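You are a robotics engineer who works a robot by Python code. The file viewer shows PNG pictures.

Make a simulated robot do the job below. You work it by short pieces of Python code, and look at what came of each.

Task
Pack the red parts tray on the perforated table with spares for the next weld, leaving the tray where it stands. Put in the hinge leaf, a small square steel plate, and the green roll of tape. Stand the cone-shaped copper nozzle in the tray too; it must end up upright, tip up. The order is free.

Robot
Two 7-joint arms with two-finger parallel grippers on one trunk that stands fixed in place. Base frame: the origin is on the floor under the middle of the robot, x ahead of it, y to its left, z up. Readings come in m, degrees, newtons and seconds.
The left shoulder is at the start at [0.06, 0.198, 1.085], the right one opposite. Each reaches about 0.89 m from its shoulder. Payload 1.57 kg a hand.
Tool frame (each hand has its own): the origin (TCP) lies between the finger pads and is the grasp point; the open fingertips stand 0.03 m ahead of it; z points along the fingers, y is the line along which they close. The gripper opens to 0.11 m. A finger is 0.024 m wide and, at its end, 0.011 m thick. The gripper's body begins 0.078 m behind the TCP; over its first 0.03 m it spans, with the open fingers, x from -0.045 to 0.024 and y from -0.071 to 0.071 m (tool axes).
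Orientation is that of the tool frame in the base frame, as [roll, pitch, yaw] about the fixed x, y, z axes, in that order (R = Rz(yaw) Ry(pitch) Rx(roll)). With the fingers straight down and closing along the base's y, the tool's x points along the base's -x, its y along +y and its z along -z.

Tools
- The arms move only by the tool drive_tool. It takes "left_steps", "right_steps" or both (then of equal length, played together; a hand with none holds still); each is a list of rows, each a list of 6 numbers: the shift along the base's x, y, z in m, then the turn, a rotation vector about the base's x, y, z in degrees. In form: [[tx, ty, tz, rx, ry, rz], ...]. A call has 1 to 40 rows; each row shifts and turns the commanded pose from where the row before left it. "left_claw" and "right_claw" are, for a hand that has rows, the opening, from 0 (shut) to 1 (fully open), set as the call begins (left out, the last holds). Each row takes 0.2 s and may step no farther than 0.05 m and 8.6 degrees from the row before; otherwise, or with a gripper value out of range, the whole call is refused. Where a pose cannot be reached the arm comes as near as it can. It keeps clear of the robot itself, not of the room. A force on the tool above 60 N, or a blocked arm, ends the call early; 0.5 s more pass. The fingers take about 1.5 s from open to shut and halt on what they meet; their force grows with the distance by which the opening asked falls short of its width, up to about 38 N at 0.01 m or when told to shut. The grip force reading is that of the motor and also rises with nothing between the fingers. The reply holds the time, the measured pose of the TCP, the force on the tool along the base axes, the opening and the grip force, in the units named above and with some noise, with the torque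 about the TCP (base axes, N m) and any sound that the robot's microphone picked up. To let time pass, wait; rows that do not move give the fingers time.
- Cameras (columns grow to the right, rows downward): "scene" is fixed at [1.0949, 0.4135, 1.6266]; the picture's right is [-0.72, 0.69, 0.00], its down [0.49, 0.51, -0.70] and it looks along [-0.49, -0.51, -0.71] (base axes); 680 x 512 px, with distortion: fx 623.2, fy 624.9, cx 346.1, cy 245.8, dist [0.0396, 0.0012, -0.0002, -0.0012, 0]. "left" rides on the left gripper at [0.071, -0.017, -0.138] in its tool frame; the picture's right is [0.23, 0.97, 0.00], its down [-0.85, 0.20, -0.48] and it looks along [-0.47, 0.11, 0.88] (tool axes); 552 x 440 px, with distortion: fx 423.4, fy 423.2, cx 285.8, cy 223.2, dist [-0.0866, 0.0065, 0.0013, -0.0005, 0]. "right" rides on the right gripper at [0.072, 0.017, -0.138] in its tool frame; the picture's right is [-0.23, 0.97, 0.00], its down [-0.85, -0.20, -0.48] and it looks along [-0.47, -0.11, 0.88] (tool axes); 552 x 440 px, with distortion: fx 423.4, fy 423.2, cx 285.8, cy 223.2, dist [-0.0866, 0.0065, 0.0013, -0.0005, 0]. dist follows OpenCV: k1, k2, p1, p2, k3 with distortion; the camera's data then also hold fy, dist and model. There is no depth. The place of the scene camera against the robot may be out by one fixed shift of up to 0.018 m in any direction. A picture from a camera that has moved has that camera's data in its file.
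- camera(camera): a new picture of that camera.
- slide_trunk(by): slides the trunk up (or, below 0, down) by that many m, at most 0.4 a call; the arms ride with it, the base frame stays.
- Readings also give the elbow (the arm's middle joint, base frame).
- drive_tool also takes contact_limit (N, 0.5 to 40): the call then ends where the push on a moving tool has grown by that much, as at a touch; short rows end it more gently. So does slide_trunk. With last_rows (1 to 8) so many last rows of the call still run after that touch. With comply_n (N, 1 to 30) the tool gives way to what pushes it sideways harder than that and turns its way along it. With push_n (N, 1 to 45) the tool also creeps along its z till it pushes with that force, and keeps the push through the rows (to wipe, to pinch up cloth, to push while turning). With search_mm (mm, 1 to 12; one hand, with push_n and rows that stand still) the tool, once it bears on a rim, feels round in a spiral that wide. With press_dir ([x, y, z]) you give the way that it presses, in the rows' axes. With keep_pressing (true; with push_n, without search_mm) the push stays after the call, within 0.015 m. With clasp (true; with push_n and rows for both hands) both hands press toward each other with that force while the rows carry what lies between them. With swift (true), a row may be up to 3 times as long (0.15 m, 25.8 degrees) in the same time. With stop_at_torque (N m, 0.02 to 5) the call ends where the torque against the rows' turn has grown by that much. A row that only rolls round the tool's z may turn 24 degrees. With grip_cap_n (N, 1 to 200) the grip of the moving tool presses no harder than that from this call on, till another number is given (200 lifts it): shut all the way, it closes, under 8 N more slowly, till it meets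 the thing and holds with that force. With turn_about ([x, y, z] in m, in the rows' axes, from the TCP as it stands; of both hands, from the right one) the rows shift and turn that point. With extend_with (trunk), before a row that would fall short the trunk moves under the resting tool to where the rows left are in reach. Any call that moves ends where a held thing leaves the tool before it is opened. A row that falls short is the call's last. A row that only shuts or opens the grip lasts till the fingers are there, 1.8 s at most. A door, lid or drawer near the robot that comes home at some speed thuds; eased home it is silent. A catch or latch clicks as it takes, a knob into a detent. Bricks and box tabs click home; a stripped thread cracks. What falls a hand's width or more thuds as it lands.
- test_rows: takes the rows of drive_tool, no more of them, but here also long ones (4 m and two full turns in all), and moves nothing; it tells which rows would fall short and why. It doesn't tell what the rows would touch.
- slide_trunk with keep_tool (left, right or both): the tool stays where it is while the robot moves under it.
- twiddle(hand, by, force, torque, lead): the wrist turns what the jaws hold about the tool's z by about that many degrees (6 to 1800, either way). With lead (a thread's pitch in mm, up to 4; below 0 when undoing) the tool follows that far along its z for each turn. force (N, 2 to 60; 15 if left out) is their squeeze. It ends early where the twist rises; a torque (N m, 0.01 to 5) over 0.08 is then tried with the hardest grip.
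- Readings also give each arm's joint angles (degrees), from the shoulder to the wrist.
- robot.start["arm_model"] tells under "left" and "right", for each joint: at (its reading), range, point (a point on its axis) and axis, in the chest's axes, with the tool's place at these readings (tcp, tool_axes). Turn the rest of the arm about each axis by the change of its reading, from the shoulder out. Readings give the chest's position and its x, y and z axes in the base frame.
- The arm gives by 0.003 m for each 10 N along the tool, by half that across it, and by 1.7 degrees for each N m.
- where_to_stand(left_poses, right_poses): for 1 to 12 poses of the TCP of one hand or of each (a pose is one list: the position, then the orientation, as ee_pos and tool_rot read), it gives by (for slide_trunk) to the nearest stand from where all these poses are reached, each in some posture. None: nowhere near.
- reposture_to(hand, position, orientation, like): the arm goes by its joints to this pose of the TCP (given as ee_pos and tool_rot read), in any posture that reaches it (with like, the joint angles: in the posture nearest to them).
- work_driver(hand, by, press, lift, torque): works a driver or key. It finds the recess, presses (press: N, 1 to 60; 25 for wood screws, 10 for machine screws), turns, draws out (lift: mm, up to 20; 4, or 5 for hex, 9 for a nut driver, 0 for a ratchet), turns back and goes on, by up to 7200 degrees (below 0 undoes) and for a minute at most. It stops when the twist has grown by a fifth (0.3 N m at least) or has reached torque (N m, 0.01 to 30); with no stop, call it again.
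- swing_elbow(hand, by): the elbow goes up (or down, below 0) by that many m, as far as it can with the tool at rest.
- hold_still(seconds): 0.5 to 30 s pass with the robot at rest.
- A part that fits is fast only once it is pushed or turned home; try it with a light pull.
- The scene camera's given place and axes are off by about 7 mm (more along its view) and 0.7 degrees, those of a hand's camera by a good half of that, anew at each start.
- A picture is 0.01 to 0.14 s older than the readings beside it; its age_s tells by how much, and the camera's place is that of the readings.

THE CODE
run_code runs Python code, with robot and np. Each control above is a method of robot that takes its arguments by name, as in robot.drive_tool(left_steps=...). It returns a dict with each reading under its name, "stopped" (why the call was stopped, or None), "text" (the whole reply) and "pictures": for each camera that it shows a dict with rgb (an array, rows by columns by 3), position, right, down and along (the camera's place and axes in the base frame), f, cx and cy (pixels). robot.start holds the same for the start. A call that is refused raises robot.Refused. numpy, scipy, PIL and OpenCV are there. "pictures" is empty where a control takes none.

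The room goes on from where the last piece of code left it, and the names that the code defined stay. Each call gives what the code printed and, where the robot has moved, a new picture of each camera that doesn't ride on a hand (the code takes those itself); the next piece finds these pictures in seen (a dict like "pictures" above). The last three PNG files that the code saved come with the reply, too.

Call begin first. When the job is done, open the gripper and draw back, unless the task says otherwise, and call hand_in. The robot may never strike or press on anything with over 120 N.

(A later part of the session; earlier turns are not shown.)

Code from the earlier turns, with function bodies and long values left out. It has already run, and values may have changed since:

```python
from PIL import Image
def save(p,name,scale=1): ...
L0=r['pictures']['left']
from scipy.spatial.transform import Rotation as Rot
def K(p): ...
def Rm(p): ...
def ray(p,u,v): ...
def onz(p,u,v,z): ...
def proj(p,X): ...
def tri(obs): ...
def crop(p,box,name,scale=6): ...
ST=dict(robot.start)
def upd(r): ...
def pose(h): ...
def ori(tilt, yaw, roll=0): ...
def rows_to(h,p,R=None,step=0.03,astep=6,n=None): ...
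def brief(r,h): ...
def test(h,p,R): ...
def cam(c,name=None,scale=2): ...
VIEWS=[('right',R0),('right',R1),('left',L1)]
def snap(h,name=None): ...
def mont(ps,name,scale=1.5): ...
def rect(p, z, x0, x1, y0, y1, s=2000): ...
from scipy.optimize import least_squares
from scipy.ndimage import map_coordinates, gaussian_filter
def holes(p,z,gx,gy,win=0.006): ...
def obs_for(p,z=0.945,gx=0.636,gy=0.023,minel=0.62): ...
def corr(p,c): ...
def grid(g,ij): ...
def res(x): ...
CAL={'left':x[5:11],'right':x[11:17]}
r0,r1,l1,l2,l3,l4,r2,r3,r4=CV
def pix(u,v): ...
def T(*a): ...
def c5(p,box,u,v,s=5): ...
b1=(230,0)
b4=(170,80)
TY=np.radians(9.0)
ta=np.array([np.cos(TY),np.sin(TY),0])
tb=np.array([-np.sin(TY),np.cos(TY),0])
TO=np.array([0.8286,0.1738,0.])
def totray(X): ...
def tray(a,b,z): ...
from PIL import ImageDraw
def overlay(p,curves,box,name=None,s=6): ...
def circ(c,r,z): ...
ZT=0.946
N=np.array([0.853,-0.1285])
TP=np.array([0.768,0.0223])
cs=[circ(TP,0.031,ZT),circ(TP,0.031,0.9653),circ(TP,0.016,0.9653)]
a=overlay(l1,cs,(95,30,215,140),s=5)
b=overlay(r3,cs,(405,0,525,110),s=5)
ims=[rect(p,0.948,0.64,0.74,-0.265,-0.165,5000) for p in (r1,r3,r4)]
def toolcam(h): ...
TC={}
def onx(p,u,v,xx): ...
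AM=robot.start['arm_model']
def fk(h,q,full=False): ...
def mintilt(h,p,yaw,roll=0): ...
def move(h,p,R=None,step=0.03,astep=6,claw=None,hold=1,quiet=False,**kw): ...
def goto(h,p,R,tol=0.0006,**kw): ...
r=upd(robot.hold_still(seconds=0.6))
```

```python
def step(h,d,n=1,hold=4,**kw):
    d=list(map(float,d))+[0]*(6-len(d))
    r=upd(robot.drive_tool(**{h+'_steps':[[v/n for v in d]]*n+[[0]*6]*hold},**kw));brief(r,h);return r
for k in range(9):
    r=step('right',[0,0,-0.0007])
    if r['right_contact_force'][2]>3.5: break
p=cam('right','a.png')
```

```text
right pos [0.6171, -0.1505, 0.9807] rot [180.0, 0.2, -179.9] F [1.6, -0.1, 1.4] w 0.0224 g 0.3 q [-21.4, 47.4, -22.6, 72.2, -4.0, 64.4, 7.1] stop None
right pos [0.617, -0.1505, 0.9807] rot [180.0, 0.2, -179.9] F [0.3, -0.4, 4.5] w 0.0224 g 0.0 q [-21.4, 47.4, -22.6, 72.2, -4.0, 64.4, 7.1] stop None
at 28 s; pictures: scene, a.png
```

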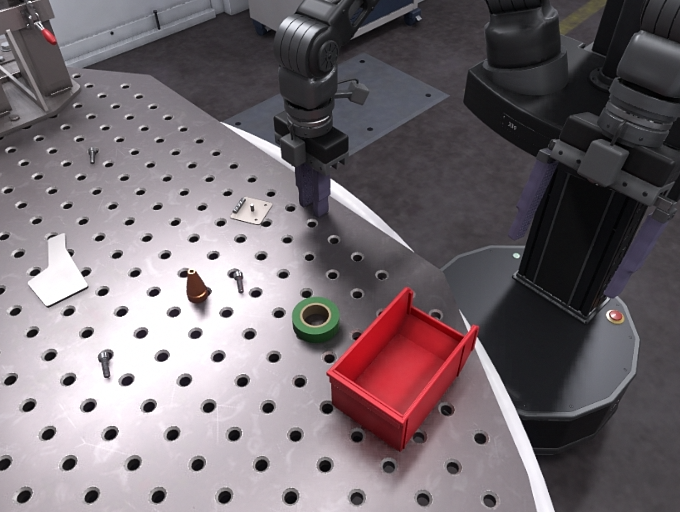

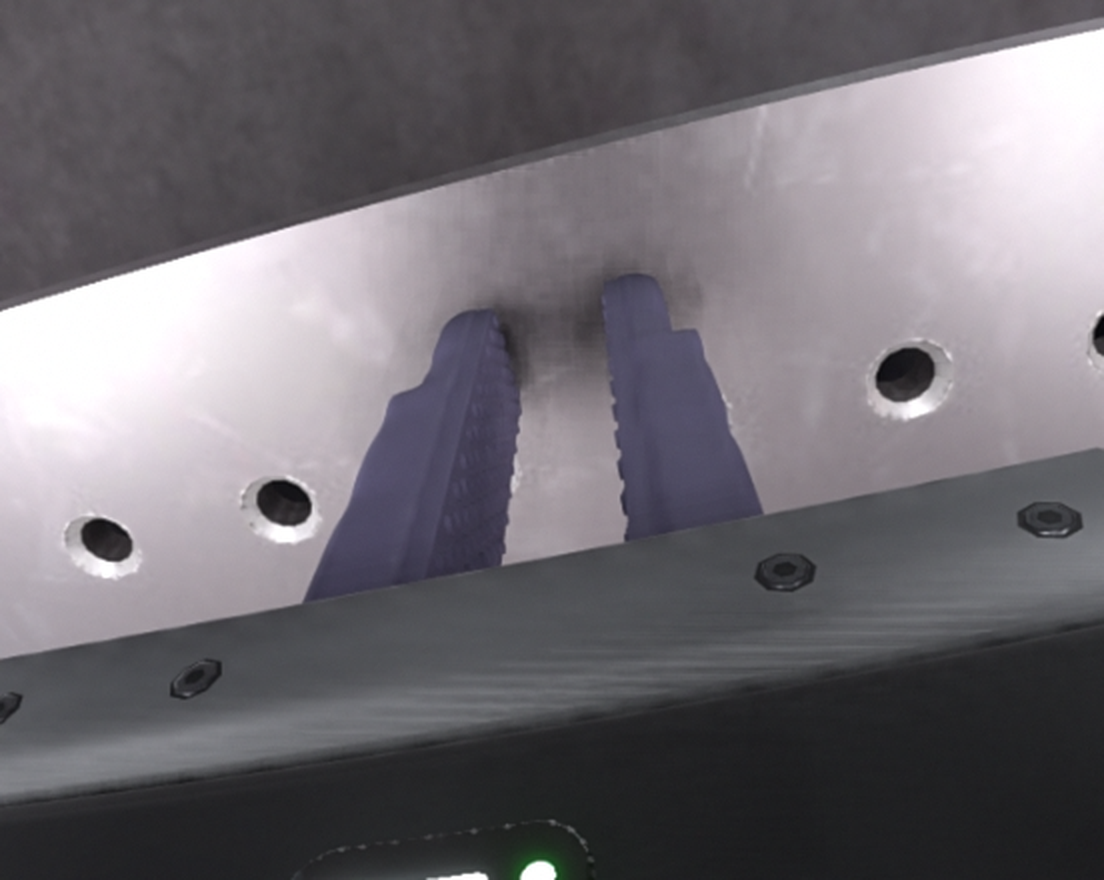

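```python
Rt=p; Pt,RRt=pose('right'); wt=ST['right_gripper_width']
VIEWS.append(('right',Rt))
step('right',[0,0,0.03],n=2,hold=1)
q=corr(Rt,CAL['right'])
for z in(0.946,0.9508):
    print(z,[RRt.inv().apply(onz(q,*pix(*uv),z)-Pt) for uv in[(497,309),(604,280),(655,276),(455,314)]])
    hs=np.array([onz(q,*pix(*uv),z) for uv in[(103,545),(281,508),(909,378)]]);print(hs,np.linalg.norm(np.diff(hs,axis=0),axis=1))
crop(Rt,(180,120,380,300),'a.png',6)
```

```text
right pos [0.6157, -0.151, 1.0095] rot [180.0, 0.2, -179.9] F [0.2, 1.0, 0.2] w 0.0224 g 0.1 q [-22.3, 45.4, -22.7, 70.7, -4.3, 68.0, 7.3] stop None
0.946 [array([ 0.0125, -0.013 ,  0.0347]), array([0.0135, 0.0107, 0.0347]), array([0.0119, 0.0214, 0.0347]), array([ 0.0135, -0.0221,  0.0347])]
[[ 0.6419 -0.2794  0.946 ]
 [ 0.6418 -0.2291  0.946 ]
 [ 0.6414 -0.0771  0.946 ]] [0.0503 0.1521]
0.9508 [array([ 0.014 , -0.0122,  0.0299]), array([0.015 , 0.0109, 0.0298]), array([0.0135, 0.0213, 0.0299]), array([ 0.015 , -0.021 ,  0.0298])]
[[ 0.6392 -0.2754  0.9508]
 [ 0.6392 -0.2265  0.9508]
 [ 0.6388 -0.0786  0.9508]] [0.0489 0.1478]
at 29 s; pictures: scene, a.png
```

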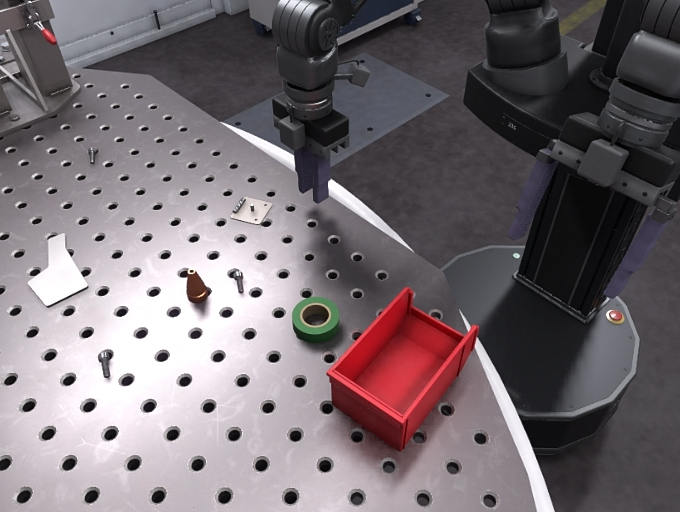

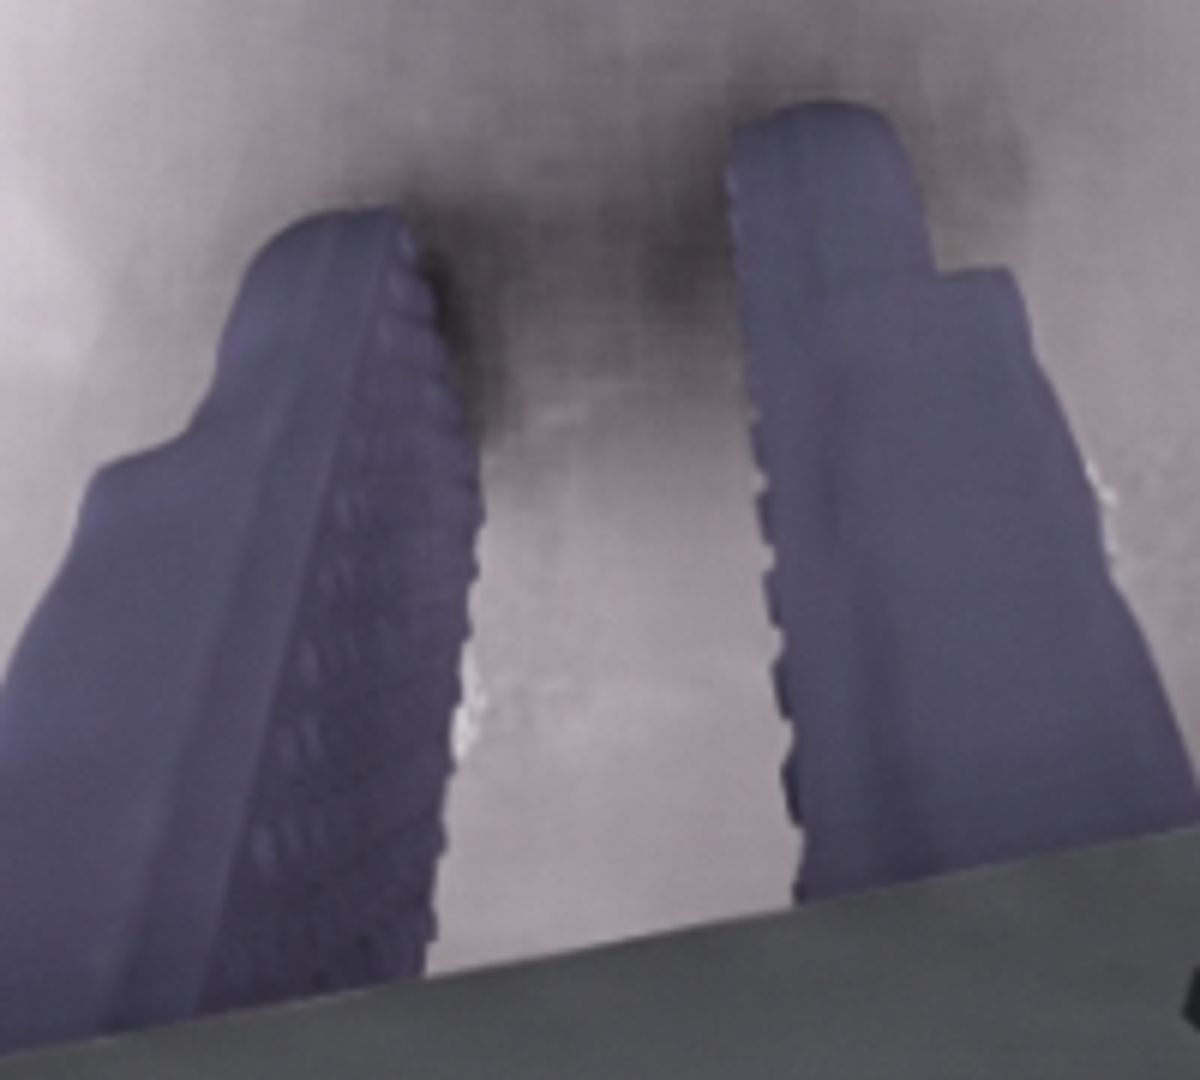

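```python
move('right',[0.60,-0.27,1.08],ori(10,0))
move('left',[0.58,0.02,1.11],ori(5,-10),claw=0.2)
goto('left',np.array([0.612,-0.01,0.99]),ori(0,-15))
r=move('left',[0.612,-0.01,0.972],ori(0,-15),step=0.002,contact_limit=3,hold=0)
for k in range(5):
    r=step('left',[0,0,-0.0006])
    if r['left_contact_force'][2]>2.5: break
Lt=cam('left','a.png');PtL,RtL=pose('left');wtL=ST['left_gripper_width']
VIEWS.append(('left',Lt))
step('left',[0,0,0.04],n=2,hold=1)
```

```text
right pos [0.5994, -0.2685, 1.0791] rot [-180.0, 9.6, -180.0] F [0.0, -1.1, -0.7] w 0.0224 g 0.1 q [-18.1, 27.4, -25.8, 81.6, -8.4, 62.0, -2.5] stop None
left pos [0.5796, 0.0196, 1.1098] rot [-179.8, 4.9, 170.1] F [-0.9, -0.6, -0.6] w 0.0221 g 0.1 q [-41.2, 41.1, -25.8, 69.8, -3.1, 74.2, 11.1] stop None
left pos [0.6123, -0.012, 0.9891] rot [180.0, 0.2, 165.3] F [-0.5, -1.4, -0.6] w 0.0221 g 0.0 q [-33.6, 58.7, -21.3, 59.4, -0.6, 70.9, 6.5] stop None
   err mm [ 0.3 -2.  -0.9]
left pos [0.6124, -0.0099, 0.9802] rot [180.0, 0.2, 165.3] F [0.0, -0.3, 0.7] w 0.0221 g 0.0 q [-34.1, 59.5, -23.1, 59.8, 1.0, 69.9, 5.6] stop stopped in row 8 (left hand): the force on the tool changed by as much as was asked; the commanded pose now lies on the row's line, as far along as the tool got
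  NOTE ["stopped in row 8 (left hand): the force on the tool changed by as much as was asked; the commanded pose now lies on the row's line, as far along as the tool got"]
left pos [0.6114, -0.0097, 0.9786] rot [180.0, 0.2, 165.3] F [-1.1, 0.8, 2.4] w 0.022 g 0.1 q [-34.1, 59.6, -23.0, 59.9, 1.0, 69.9, 5.6] stop None
left pos [0.6114, -0.0097, 0.9786] rot [180.0, 0.1, 165.3] F [-1.6, 0.5, 1.3] w 0.022 g 0.0 q [-34.1, 59.6, -23.0, 59.8, 1.0, 69.9, 5.6] stop None
left pos [0.6114, -0.0097, 0.9786] rot [180.0, 0.1, 165.3] F [-1.0, 0.7, 4.8] w 0.022 g 0.1 q [-34.0, 59.6, -23.0, 59.7, 1.1, 70.0, 5.5] stop None
left pos [0.6117, -0.0096, 1.0184] rot [180.0, 0.2, 165.3] F [0.1, 1.3, -0.6] w 0.0221 g 0.0 q [-34.7, 57.5, -23.1, 57.0, 0.5, 74.7, 5.8] stop None
at 43 s; pictures: scene, a.png
```

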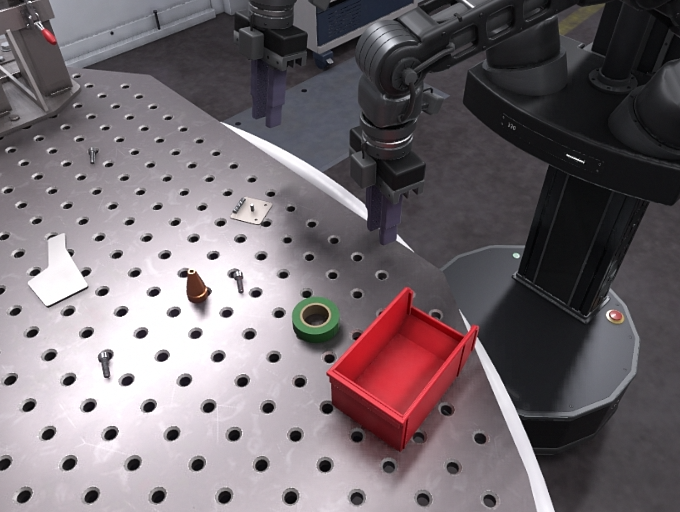

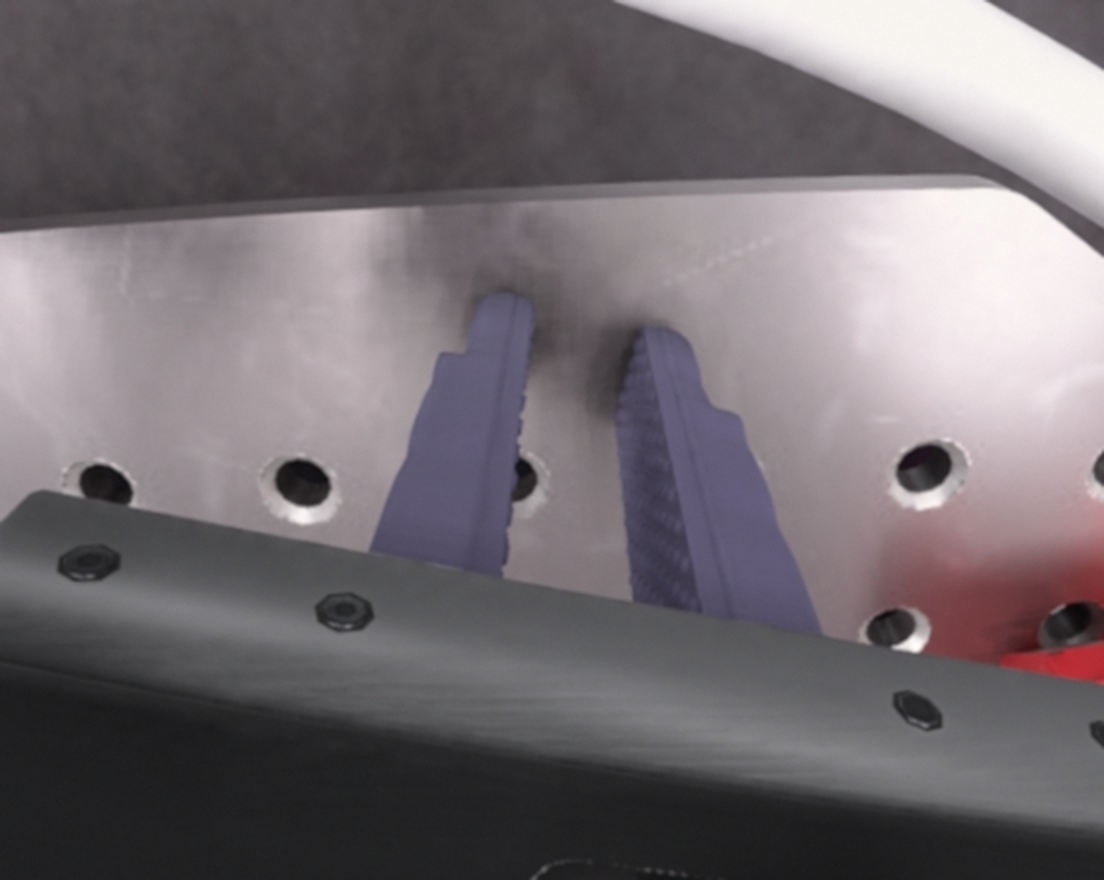

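```python
def holes(p,z,gx,gy):
    out=[]
    for i in range(0,9):
        for j in range(-9,8):
            c=np.array([gx+0.05*i,gy+0.05*j,z])
            cc=(c-p['position'])@Rm(p)
            if cc[2]<0.05 or np.hypot(*cc[:2])/cc[2]>0.9: continue
            if (p['position'][2]-z)/np.linalg.norm(c-p['position'])<0.52: continue
            u,v=proj(p,c)[0];H,W=p['rgb'].shape[:2]
            if not(15<u<W-15 and 15<v<H-15): continue
            s=3000;hw=0.02
            im=rect(p,z,c[0]-hw,c[0]+hw,c[1]-hw,c[1]+hw,s).astype(float)
            g=im.mean(2);gs=gaussian_filter(g,1.5)
            sat=(im.max(2)-im.min(2))/(im.max(2)+1)
            yy,xx=np.mgrid[:g.shape[0],:g.shape[1]];rr=np.hypot(yy-60,xx-60)
            if np.percentile(g[rr<18],30)>85: continue
            bg=np.median(g[(rr>42)&(rr<52)]);lo=np.percentile(g[rr<18],30)
            if bg<lo+45: continue
            dk=(gs<lo+0.55*(bg-lo))&(rr<40)
            if dk.sum()<100: continue
            cy,cx=yy[dk].mean(),xx[dk].mean();r2=np.hypot(yy-cy,xx-cx)
            if (dk&(r2>25)).sum()>5: continue
            ring=(r2>30)&(r2<37)
            blue=(im[...,2]-im[...,0])
            if np.percentile(blue[ring],95)>13 or np.percentile(sat[ring],95)>0.27 or np.percentile(g[ring],3)<0.7*bg: continue
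            out.append((i,j,c[0]+hw-cy/s,c[1]+hw-cx/s,dk.sum()/s/s,im))
    return out
OBS=[obs_for(corr(p,CAL[h]),0.9435,0.641,0.0227,0.6) for h,p in VIEWS]
print([len(o) for o in OBS])
# nominal tool-frame cameras
NOM={}
for h,(pp,P,R) in dict(left=(Lt,PtL,RtL),right=(Rt,Pt,RRt)).items():
    q=dict(pp);q['position']=R.inv().apply(q['position']-P)
    for k in('right','down','along'): q[k]=R.inv().apply(q[k])
    NOM[h]=q;print(h,q['position'],q['along'])
FING={'right':[((0.012,0.055,0.03),pix(815,237)),((0.012,-0.055,0.03),pix(300,355)),((0.012,0.0112,0.03),(180+733/6-.5,120+125/6-.5)),((0.012,-0.0112,0.03),(180+400/6-.5,120+208/6-.5))],
      'left':[((0.012,-0.055,0.03),pix(326,257)),((0.012,0.055,0.03),pix(835,370)),((0.012,-0.011,0.03),pix(534,298)),((0.012,0.011,0.03),pix(641,326))]}
def shift(p,o): q=dict(p);q['position']=p['position']+o;return q
ZT=0.950
def res(x):
    g=np.r_[x[:2],ZT-x[2],x[3],0.05];C={'left':x[5:11],'right':x[11:17]};O={'left':x[17:20],'right':x[20:23]};r=[]
    for k,((h,p),o) in enumerate(zip(VIEWS,OBS)):
        e=x[23+6*k:29+6*k]
        r.append(e[:3]/0.0006);r.append(e[3:]/0.002)
        if len(o)==0: continue
        r.append((proj(shift(corr(p,C[h]+e),O[h]),grid(g,o[:,:2]))-o[:,2:]).ravel()/0.4)
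    for h in C:
        r.append(C[h][:3]/0.003);r.append(C[h][3:]/0.007);r.append(O[h][:2]/0.002)
        q=corr(NOM[h],C[h])
        for X,uv in FING[h]:
            X=np.array(X)+[0,np.sign(X[1])*x[4],0]
            r.append((proj(q,X)[0]-uv)/1.2)
    r.append([(0.9787-0.03+O['left'][2]-ZT)/0.0003,(0.9808-0.03+O['right'][2]-ZT)/0.0003,(x[2]-0.003)/0.001,x[4]/0.001])
    return np.concatenate(r)
x0=np.r_[0.639,0.023,0.003,0,0,np.zeros(18+6*len(VIEWS))]
sol=least_squares(res,x0,loss='soft_l1',x_scale=1e-3)
x=sol.x;G=np.r_[x[:2],ZT-x[2],x[3],0.05];CAL={'left':x[5:11],'right':x[11:17]};OFF={'left':x[17:20],'right':x[20:23]}
print(G*1000,x[4]*1000);print({h:c*1000 for h,c in CAL.items()});print({h:c*1000 for h,c in OFF.items()});print(np.std(sol.fun));print(x[23:].reshape(-1,6)*1000)
for h in CAL:
    q=corr(NOM[h],CAL[h]);print([np.round(proj(q,np.array(X))[0]-uv,1) for X,uv in FING[h]])
```

```text
[4, 29, 19, 18, 20, 8, 18, 20, 17, 3, 2]
left [ 0.0703 -0.0151 -0.1407] [-0.4649  0.1087  0.8786]
right [ 0.0727  0.016  -0.1386] [-0.467  -0.1086  0.8776]
[642.1597  23.0605 945.8041   0.5496  50.    ] 0.7443908919663833
{'left': array([-2.0485, -1.8143,  0.4119, -8.3544, -0.0741, -0.5187]), 'right': array([ 3.1771,  4.8494,  1.4108, -6.0367, -1.2702,  3.2034])}
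{'left': array([ 0.0316, -0.0212,  1.3128]), 'right': array([-0.0316,  0.0212, -0.7427])}
0.36624131035720353
[[ 0.2288 -0.1423  0.0258  0.4462  0.8918 -0.7389]
 [ 0.2149  0.6362 -0.3205 -1.7728 -0.1826 -0.2976]
 [-0.1027  0.133  -0.3438 -0.1289  0.5017  1.1386]
 [-0.1545  0.0155  0.0186 -1.3189 -0.1788 -1.1452]
 [-0.0408 -0.1054 -0.0321  0.0935 -0.4543  0.7389]
 [ 0.6634  0.3591  0.1122 -0.236   0.8637 -0.7725]
 [-0.0833 -0.1421  0.2437  0.358  -1.1417  0.3404]
 [-0.2236  0.0287 -0.4856  0.013  -0.174   0.4664]
 [-0.1252  0.3188 -0.12   -0.6744  0.1963 -0.1509]
 [-0.106  -0.1525  0.7237  0.3884 -0.1288  0.3315]
 [-0.2388 -0.0604  0.4573  0.1685 -0.6603  0.1376]]
[array([ 1.2, -0.2]), array([-1.6, -1. ]), array([1.8, 1.8]), array([-1.1, -0.9])]
[array([-2.3,  0.2]), array([ 1.8, -1.1]), array([-1.5,  1.3]), array([ 2. , -0.7])]
at 43 s; pictures: none, as the robot has not moved
```

```python
move('left',[0.62,0.0,1.06],ori(10,-15),quiet=True)
for k in range(8):
    r=upd(robot.drive_tool(left_steps=[[0,0,0.002,0,0,0]]+[[0]*6]*3))
    c=robot.camera(camera='left');p=c['pictures']['left'];P,R=pose('left')
    print(P,ST['left_tool_rot'],p['position'],p['along'],R.inv().apply(p['position']-P),fk('left',ST['left_joint angles'])[0])
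print(c.keys())
```

```text
[ 0.6199 -0.0008  1.0626] [-179.6, 9.7, 164.9] [0.5255 0.0104 1.1859] [ 0.6131 -0.0594 -0.7878] [ 0.0719 -0.0147 -0.1373] [0.6174 0.     1.0618]
[0.62   0.0007 1.0629] [-179.6, 9.7, 164.9] [0.5246 0.0115 1.1879] [ 0.6135 -0.0602 -0.7874] [ 0.0725 -0.0154 -0.1391] [0.6174 0.0005 1.0642]
[0.6211 0.0005 1.0654] [-179.6, 9.7, 164.9] [0.525  0.0112 1.1892] [ 0.6133 -0.0597 -0.7876] [ 0.0733 -0.0157 -0.138 ] [0.6178 0.0005 1.0665]
[0.6198 0.0003 1.0677] [-179.6, 9.7, 164.9] [0.5253 0.0104 1.1925] [ 0.6127 -0.0592 -0.7882] [ 0.0715 -0.0158 -0.1387] [0.6173 0.0006 1.0692]
[0.6201 0.     1.069 ] [-179.6, 9.7, 164.9] [0.5243 0.0113 1.1931] [ 0.613  -0.0585 -0.7879] [ 0.0732 -0.015  -0.1383] [0.6178 0.0002 1.0701]
[0.6194 0.0003 1.0723] [-179.6, 9.7, 164.9] [0.5258 0.0106 1.1963] [ 0.6127 -0.0585 -0.7882] [ 0.0708 -0.0154 -0.1378] [0.6179 0.0005 1.0733]
[ 0.6208 -0.0005  1.0727] [-179.6, 9.7, 164.9] [0.5266 0.011  1.1983] [ 0.6129 -0.0597 -0.7878] [ 0.0714 -0.0144 -0.1395] [0.6181 0.0005 1.075 ]
[0.6207 0.0006 1.075 ] [-179.6, 9.7, 164.9] [0.5264 0.0117 1.2006] [ 0.612  -0.0593 -0.7887] [ 0.0714 -0.0148 -0.1395] [0.6182 0.0004 1.0762]
dict_keys(['stopped', 'text', 'taken', 'pictures'])
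at 51 s; pictures: scene
```

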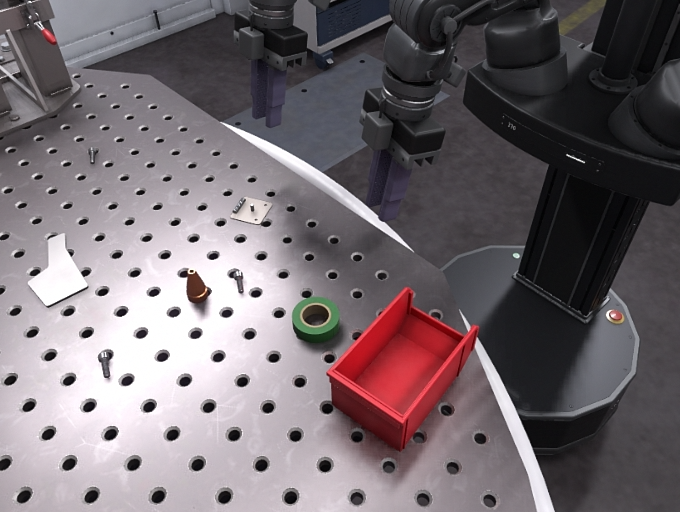

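```python
for h,s in(('left',1),('right',-1)):
    al=np.array([-0.466,0.109*s,0.878]);al/=np.linalg.norm(al)
    ri=np.array([0.109*s,0.466,0]);ri/=np.linalg.norm(ri)
    NOM[h].update(position=np.array([0.0715,-0.0168*s,-0.138]),along=al,right=ri,down=np.cross(al,ri))
def res(x):
    g=np.r_[x[:2],ZT-x[2],x[3],0.05];C={'left':x[5:11],'right':x[11:17]};r=[]
    for k,((h,p),o) in enumerate(zip(VIEWS,OBS)):
        e=x[17+6*k:23+6*k]
        r.append(e[:3]/0.0007);r.append(e[3:]/0.0012)
        if len(o)==0: continue
        r.append((proj(corr(p,C[h]+e),grid(g,o[:,:2]))-o[:,2:]).ravel()/0.3)
    for h in C:
        r.append(C[h][:3]/0.003);r.append(C[h][3:]/0.007)
        q=corr(NOM[h],C[h])
        for X,uv in FING[h]:
            X=np.array(X)+[0,np.sign(X[1])*x[4],0]
            r.append((proj(q,X)[0]-uv)/1.0)
    r.append([(x[2]-0.003)/0.001,x[4]/0.002])
    return np.concatenate(r)
x0=np.r_[0.639,0.023,0.003,0,0,np.zeros(12+6*len(VIEWS))]
sol=least_squares(res,x0,loss='soft_l1',x_scale=1e-3)
x=sol.x;G=np.r_[x[:2],ZT-x[2],x[3],0.05];CAL={'left':x[5:11],'right':x[11:17]}
print(G*1000,x[4]*1000);print({h:c*1000 for h,c in CAL.items()});print(np.std(sol.fun));print(x[17:].reshape(-1,6)*1000)
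for h in CAL:
    q=corr(NOM[h],CAL[h]);print([np.round(proj(q,np.array(X)+[0,np.sign(X[1])*x[4],0])[0]-uv,1) for X,uv in FING[h]])
CV=[corr(p,CAL[h]+x[17+6*k:23+6*k]) for k,(h,p) in enumerate(VIEWS)]
r0,r1,l1,l2,l3,l4,r2,r3,r4=CV[:9]
A=T((l1,511,443),(l2,408,464),(l3,399,437),(l4,391,550))[0];B=T((l1,727,467),(l2,619,429),(l3,634,430),(l4,596,588))[0]
print('rim inner',A,B,np.degrees(np.arctan2(-(B-A)[0],(B-A)[1])))
print('noz tip',T((r1,772,457),(r2,736,437),(r3,665,480)))
print('hinge hole1',T((r1,480,59),(r3,209,211),(r4,623,291)))
print('hinge hole2',T((r1,548,131),(r3,307,247),(r4,653,371),(r2,426,16)))
print('stud top',T((r1,487,138),(r3,244,276),(r4,603,366),(r2,334,26)))
print('tape top centre',T((l1,298,185),(l3,149,200),(r3,934,106)))
pts={}
for n,(a,b) in dict(lipL=((200,80),(255,125)),lipR=((895,160),(945,290)),postLtopinner=((192,190),(228,290)),postRtopinner=((905,275),(918,452)),floorbackR=((655,887),(665,752))).items():
    pts[n]=tri([c5(l1,b1,*a),c5(l4,b4,*b)])[0]
m0=(A+B)/2;m1=(pts['lipL']+pts['lipR']+pts['postLtopinner']+pts['postRtopinner'])/4
TY=np.arctan2(*(m0-m1)[[1,0]]);print('yaw',np.degrees(TY))
ta=np.array([np.cos(TY),np.sin(TY),0]);tb=np.array([-np.sin(TY),np.cos(TY),0]);TO=np.r_[m0[:2],0]
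print(TO)
for n in pts: print(n,totray(pts[n]))
print(totray(A),totray(B))
print('floor',totray(T((l1,531,335),(l2,434,360),(l3,430,329),(l4,425,426))[0]),totray(T((l1,546,66),(l2,314,98),(l3,358,24))[0]),totray(onz(l1,*pix(786,93),0.952)))
```

```text
[641.9499  23.2342 946.7196  -0.9222  50.    ] 0.73040760584312
{'left': array([-0.7641,  0.3085, -1.0972, -8.3376, -1.2312,  0.5187]), 'right': array([ 2.7335,  4.3147,  0.8578, -6.4663, -2.4696,  4.2968])}
0.5096695124797738
[[ 1.1883 -0.2883  0.0947  0.222   0.7068 -0.4597]
 [ 0.8511  1.0491 -0.3181 -1.0649 -0.0064 -0.3452]
 [-1.0935 -0.1643 -0.3433  0.2846  0.1634  0.9854]
 [-1.1615 -0.2468  0.0033 -0.7436 -0.3519 -1.1196]
 [-1.0149 -0.5689 -0.0441  0.2622 -0.8306  0.5899]
 [-0.0913  0.2268  0.3046  0.2373 -0.1059 -1.1147]
 [ 0.3556  0.0558  0.2459  0.1769 -0.6168  0.2933]
 [ 0.1756  0.3092 -0.3997 -0.037   0.2475  0.4468]
 [ 0.6553  0.5417 -0.0997 -0.2603  0.7633 -0.0512]
 [ 0.5489 -0.1424  0.9322  0.1407  0.3209  0.4358]
 [-1.171  -1.2563  0.0388  0.3831 -0.4204  0.2134]]
[array([0.1, 0.1]), array([0.8, 0. ]), array([0.8, 2.1]), array([1.4, 0.1])]
[array([-1. , -0.6]), array([-0.6, -0.6]), array([-0.5,  0.8]), array([-0.4, -0.3])]
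rim inner [0.8352 0.1279 1.0219] [0.8208 0.2185 1.0229] 9.025481076363993
noz tip (array([ 0.8524, -0.1279,  0.9998]), [0.0001, 0.0002, 0.0001])
hinge hole1 (array([ 0.6679, -0.2074,  0.9513]), [0.0001, 0.0002, 0.0002])
hinge hole2 (array([ 0.7001, -0.1912,  0.9516]), [0.0002, 0.0003, 0.0005, 0.0001])
stud top (array([ 0.6908, -0.212 ,  0.9628]), [0.0002, 0.0007, 0.0003, 0.0005])
tape top centre (array([0.7679, 0.0225, 0.9688]), [0.0002, 0.0001, 0.0001])
yaw 8.33285085866686
[0.828  0.1732 0.    ]
lipL [-0.1579 -0.045   0.9848]
lipR [-0.1585  0.0451  0.9862]
postLtopinner [-0.1564 -0.0427  1.0134]
postRtopinner [-0.1566  0.0426  1.0146]
floorbackR [-0.0003  0.0458  0.952 ]
[ 0.0006 -0.0459  1.0219] [-0.0006  0.0459  1.0229]
floor [-0.0027 -0.0449  0.9555] [-0.1315 -0.0448  0.9505] [-0.1319  0.0444  0.952 ]
at 51 s; pictures: none, as the robot has not moved
```

```python
TY=np.radians(8.5);ta=np.array([np.cos(TY),np.sin(TY),0]);tb=np.array([-np.sin(TY),np.cos(TY),0])
EST={h:list(pose(h)) for h in('left','right')}
def blend(h,g):
    P,R=pose(h);E=EST[h]
    if np.linalg.norm(P-E[0])>0.005 or (R*E[1].inv()).magnitude()>np.radians(1.5):
        print('  !! estimate off by',(P-E[0])*1000,np.degrees((R*E[1].inv()).as_rotvec()));g=1
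    E[0]=E[0]+g*(P-E[0]);E[1]=Rot.from_rotvec(g*(R*E[1].inv()).as_rotvec())*E[1]
def mk(P0,R0_,p,R,step,astep):
    d=np.array(p,float)-P0;rv=np.zeros(3) if R is None else (R*R0_.inv()).as_rotvec(degrees=True)
    n=int(max(1,np.ceil(np.linalg.norm(d)/step),np.ceil(np.linalg.norm(rv)/astep)))
    return [list(map(float,np.r_[d/n,rv/n]))]*n
def go(h,p,R=None,step=0.025,astep=6,claw=None,hold=2,quiet=False,**kw):
    E=EST[h];rows=mk(E[0],E[1],p,R,step,astep)+[[0]*6]*hold
    a={h+'_steps':rows}
    if claw is not None: a[h+'_claw']=claw
    r=upd(robot.drive_tool(**a,**kw))
    if r['stopped']: EST[h]=list(pose(h))
    else:
        E[0]=np.array(p,float)
        if R is not None: E[1]=R
        blend(h,0.3)
    if not quiet: brief(r,h)
    ex=[l for l in r['text'].split('\n') if not l.startswith(('time','left_','right_','trunk travel','chest','stopped')) and 'joints allow' not in l]
    if ex: print('  NOTE',ex)
    return r
def grip(h,w,n=8,**kw):
    r=upd(robot.drive_tool(**{h+'_steps':[[0]*6]*n,h+'_claw':float(min(1,w/0.11))},**kw));brief(r,h)
    ex=[l for l in r['text'].split('\n') if not l.startswith(('time','left_','right_','trunk travel','chest','stopped')) and 'joints allow' not in l]
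    if ex: print('  NOTE',ex)
    return r
def testpath(h,path):
    P,R=EST[h];rows=[]
    for p,RR in path:
        rows+=mk(P,R,p,RR,0.08,20);P,R=np.array(p,float),RR
    print(len(rows),robot.test_rows(**{h+'_steps':rows})['text'])
def hd(yaw): y=np.radians(yaw);return np.array([np.cos(y),np.sin(y),0]),np.array([-np.sin(y),np.cos(y),0])
Z=np.array([0,0,1.])
TP=np.array([0.7679,0.0225,0])
f,l=hd(-14);Rg=ori(25,-14)
Pg=TP+0.0203*l-0.0093*f+Z*0.9885
Rp=ori(25,8.5)
testpath('left',[(Pg+0.03*Z,Rg),(Pg,Rg),(Pg+0.04*Z,Rg),(Pg+0.088*Z-0.04*f,Rg),(tray(-0.10,0.012,1.076),Rp),(tray(-0.10,0.012,1.0),Rp),(tray(-0.045,0.012,1.0),Rp),(tray(-0.045,0.012,0.99),Rp),(tray(-0.045,0.012,1.02),Rp),(tray(-0.1,0.012,1.08),Rp)])
go('left',Pg+0.055*Z-0.03*f,Rg,claw=0.030/0.11)
go('left',Pg+0.025*Z,Rg)
def look(h,name=None,reg=True):
    p=cam(h);q=corr(p,CAL[h])
    if name: save(p,name,2)
    return q
q=look('left','a.png')
```

```text
13 every row is in reach
left pos [0.7338, 0.0516, 1.0444] rot [179.9, 25.1, 166.0] F [0.5, 1.4, 0.8] w 0.0301 g 0.1 q [-27.0, 53.9, -22.9, 57.8, -0.8, 49.8, -1.5] stop None
left pos [0.7623, 0.0439, 1.0132] rot [179.8, 24.9, 165.9] F [-0.3, 0.0, 0.2] w 0.0301 g 0.0 q [-23.0, 63.6, -21.5, 44.6, 0.2, 53.0, -1.8] stop None
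at 54 s; pictures: scene, a.png
```

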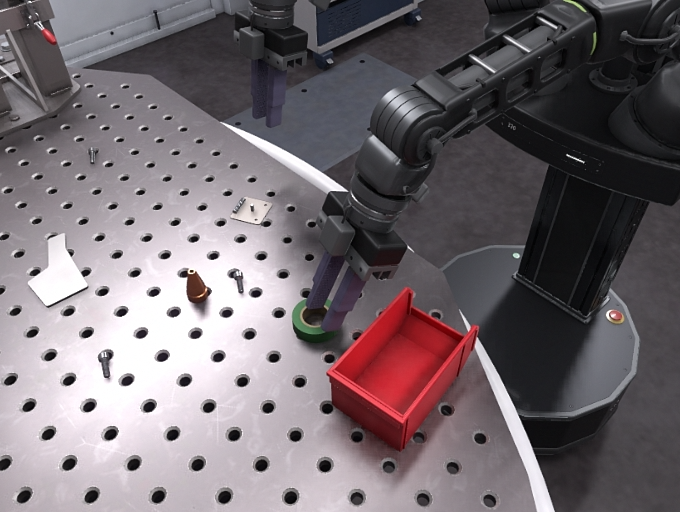

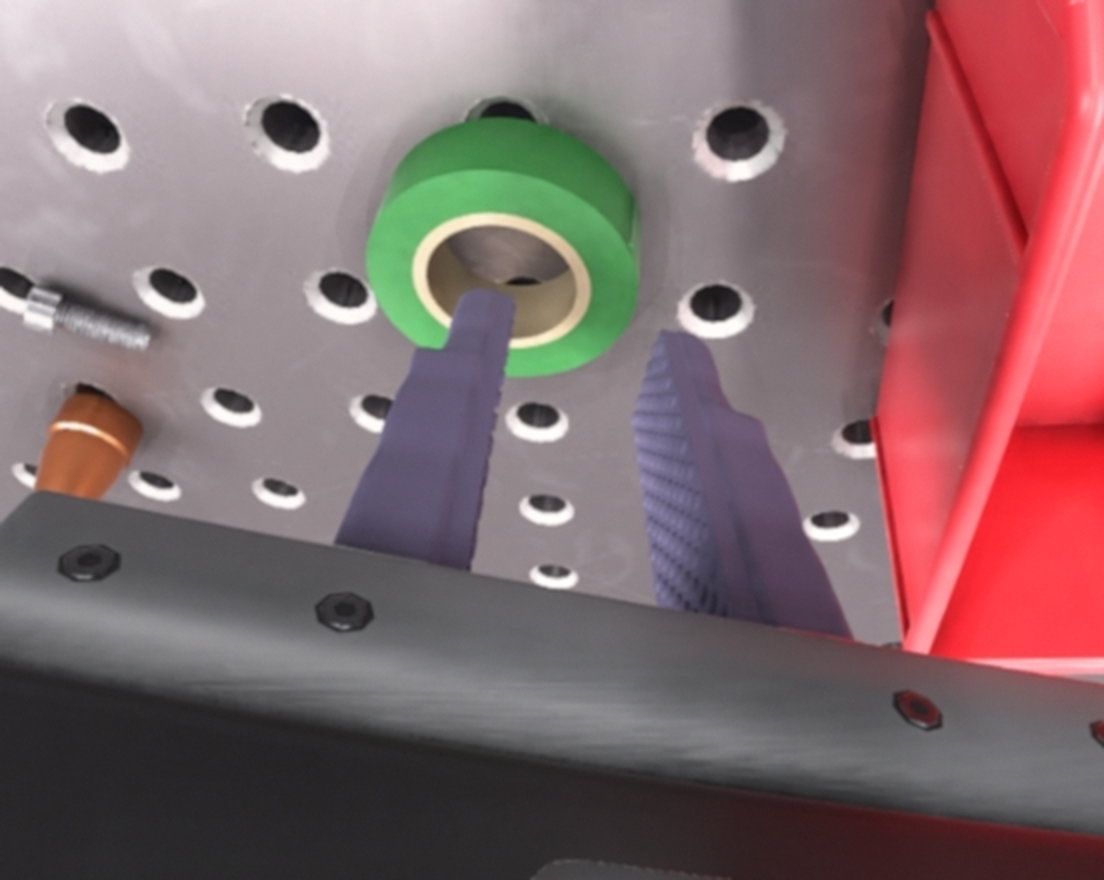

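```python
MT={h:corr(NOM[h],CAL[h]) for h in CAL}
def camat(h,p,P,R):
    q=dict(p);m=MT[h];q['position']=P+R.apply(m['position'])
    for k in('right','down','along'): q[k]=R.apply(m[k])
    return q
def register(h,p,extra=None):
    P,R=EST[h];q=camat(h,p,P,R)
    o=obs_for(q,G[2],G[0],G[1],0.58)
    if len(o)<1: print('no holes');return q,P,R
    def f(e):
        qq=camat(h,p,P+e[:3],Rot.from_rotvec(e[3:])*R)
        return np.r_[(proj(qq,grid(G,o[:,:2]))-o[:,2:]).ravel()/0.5,e[:3]/0.0012,e[3:]/0.004]
    s=least_squares(f,np.zeros(6),loss='soft_l1',x_scale=1e-3);e=s.x
    print('holes',len(o),'dP mm',e[:3]*1000,'dR deg',np.degrees(e[3:]),'rms',np.std(s.fun[:-6])*0.5)
    P2,R2_=P+e[:3],Rot.from_rotvec(e[3:])*R
    return camat(h,p,P2,R2_),P2,R2_
qq,P2,R2_=register('left',q)
print(EST['left'][0],Pg)
def fitcirc(p,uvs,z):
    X=np.array([onz(p,*pix(u,v),z) for u,v in uvs])
    s=least_squares(lambda c:np.hypot(X[:,0]-c[0],X[:,1]-c[1])-c[2],[*X[:,:2].mean(0),0.02]);return s.x,np.abs(s.fun).max()
def finger(P,R,w):
    cs=[]
    for s in(1,-1):
        y0=s*w/2;y1=s*(w/2+0.011)
        cs.append(P+R.apply([[0.012,y0,0.03],[0.012,y1,0.03],[-0.012,y1,0.03],[-0.012,y0,0.03],[0.012,y0,0.03],[0.012,y0,-0.04]]))
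        cs.append(P+R.apply([[0.012,y1,0.03],[0.012,y1,0.0],[0.012,s*(w/2+0.017),0],[0.012,s*(w/2+0.017),-0.04]]))
    return cs
cs=[circ(TP,0.031,ZT),circ(TP,0.031,0.9688),circ(TP,0.017,0.9688)]+finger(P2,R2_,0.030)
overlay(qq,cs,(160,40,430,300),'a.png',4)
```

```text
holes 6 dP mm [-1.23   -0.1604  0.6955] dR deg [ 0.1084  0.1334 -0.1243] rms 0.16936828495146916
[0.7633 0.0443 1.0134] [0.7638 0.0444 0.9885]
at 54 s; pictures: a.png
```

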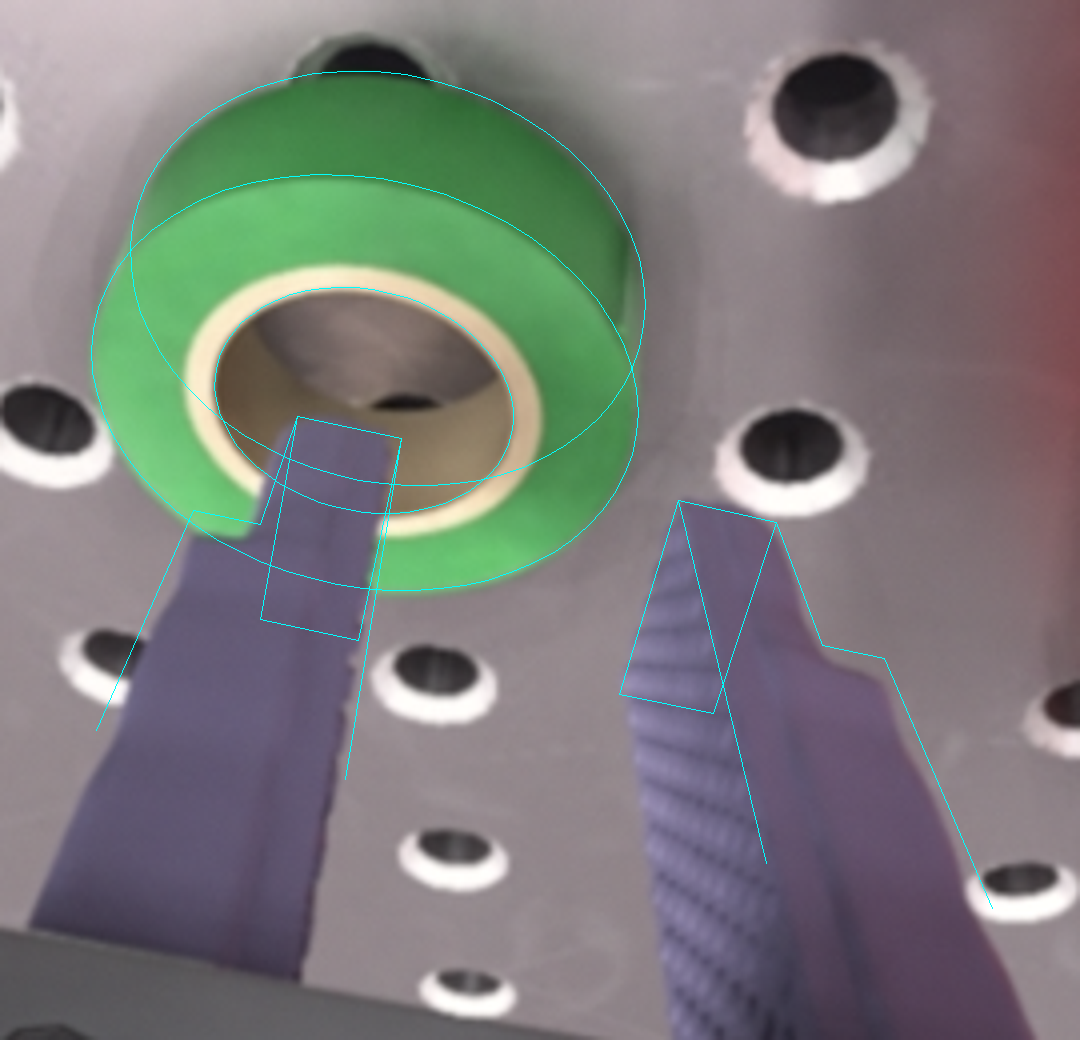

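```python
def fix(h,name=None):
    p=cam(h,name);q,P,R=register(h,p);EST[h]=[P,R];return q
def blend(h,g):
    P,R=pose(h);E=EST[h]
    if np.linalg.norm(P-E[0])>0.005 or (R*E[1].inv()).magnitude()>np.radians(1.5):
        print('  !! estimate off by',(P-E[0])*1000,np.degrees((R*E[1].inv()).as_rotvec()));g=1
    else: g=0.1
    E[0]=E[0]+g*(P-E[0]);E[1]=Rot.from_rotvec(g*(R*E[1].inv()).as_rotvec())*E[1]
EST['left']=[P2,R2_]
go('left',Pg+0.016*Z,Rg)
go('left',Pg,Rg,step=0.002,contact_limit=3.5)
qq=fix('left');print(EST['left'][0],Pg)
cs=[circ(TP,0.031,0.9688),circ(TP,0.017,0.9688)]+finger(*EST['left'],0.030)
overlay(qq,cs,(160,60,430,300),'a.png',4)
```

```text
left pos [0.766, 0.0436, 1.0037] rot [179.8, 24.9, 165.9] F [-0.5, -0.3, -0.3] w 0.0301 g 0.0 q [-22.6, 64.5, -21.4, 44.3, 0.3, 52.2, -2.0] stop None
left pos [0.7652, 0.0429, 0.9882] rot [179.8, 24.9, 165.9] F [1.4, -0.2, 0.7] w 0.0301 g 0.0 q [-22.2, 65.4, -21.2, 45.3, 0.3, 50.3, -2.0] stop None
holes 2 dP mm [ 1.432  -0.1943  0.5209] dR deg [ 0.1126 -0.0178 -0.1671] rms 0.15492914284796788
[0.7654 0.0441 0.989 ] [0.7638 0.0444 0.9885]
at 57 s; pictures: scene, a.png
```

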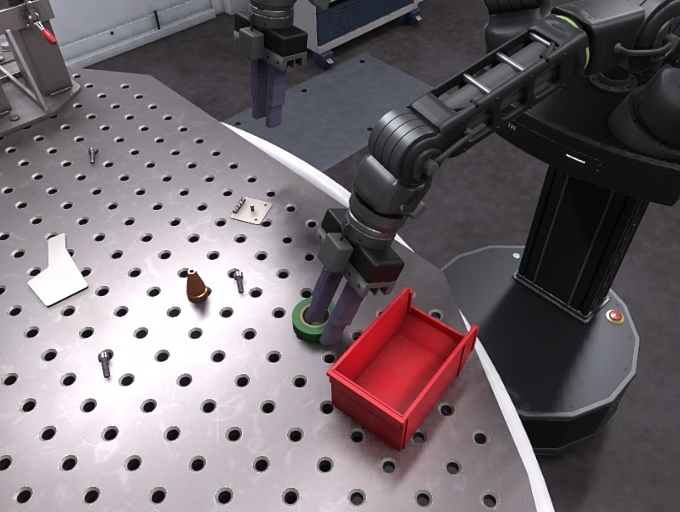

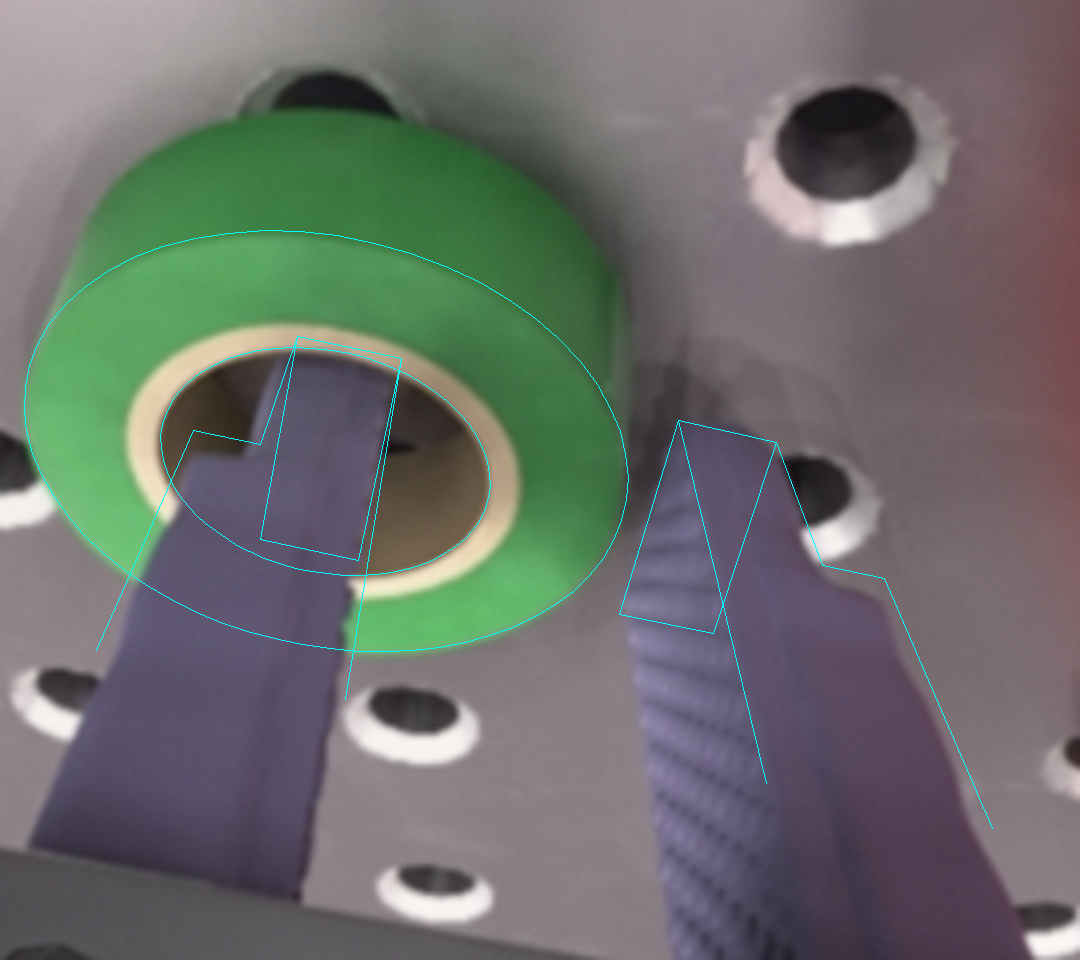

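```python
grip('left',0,n=8,grip_cap_n=15)
q=fix('left');P1,R1_=EST['left']
cs=[circ(TP,0.031,0.9688),circ(TP,0.017,0.9688)]
overlay(q,cs,(160,60,430,300),'a.png',4)
go('left',P1+0.03*Z,R1_,step=0.008,hold=3)
p=cam('left');P,R=EST['left']
overlay(camat('left',p,P1,R1_),cs,(160,60,430,300),'b.png',4)
```

```text
left pos [0.7644, 0.0437, 0.9874] rot [179.9, 25.2, 166.1] F [0.8, -0.8, 0.6] w 0.0186 g 12.5 q [-22.1, 64.9, -21.1, 46.1, 0.4, 49.7, -2.2] stop None
holes 2 dP mm [-0.466   0.7576 -0.2069] dR deg [ 0.026   0.0087 -0.0216] rms 0.026665482798997282
left pos [0.7653, 0.0437, 1.0186] rot [179.9, 25.2, 166.1] F [-0.6, -1.0, -0.7] w 0.0186 g 12.1 q [-22.6, 63.9, -21.1, 43.0, 0.1, 53.9, -1.9] stop None
at 61 s; pictures: scene, a.png, b.png
```

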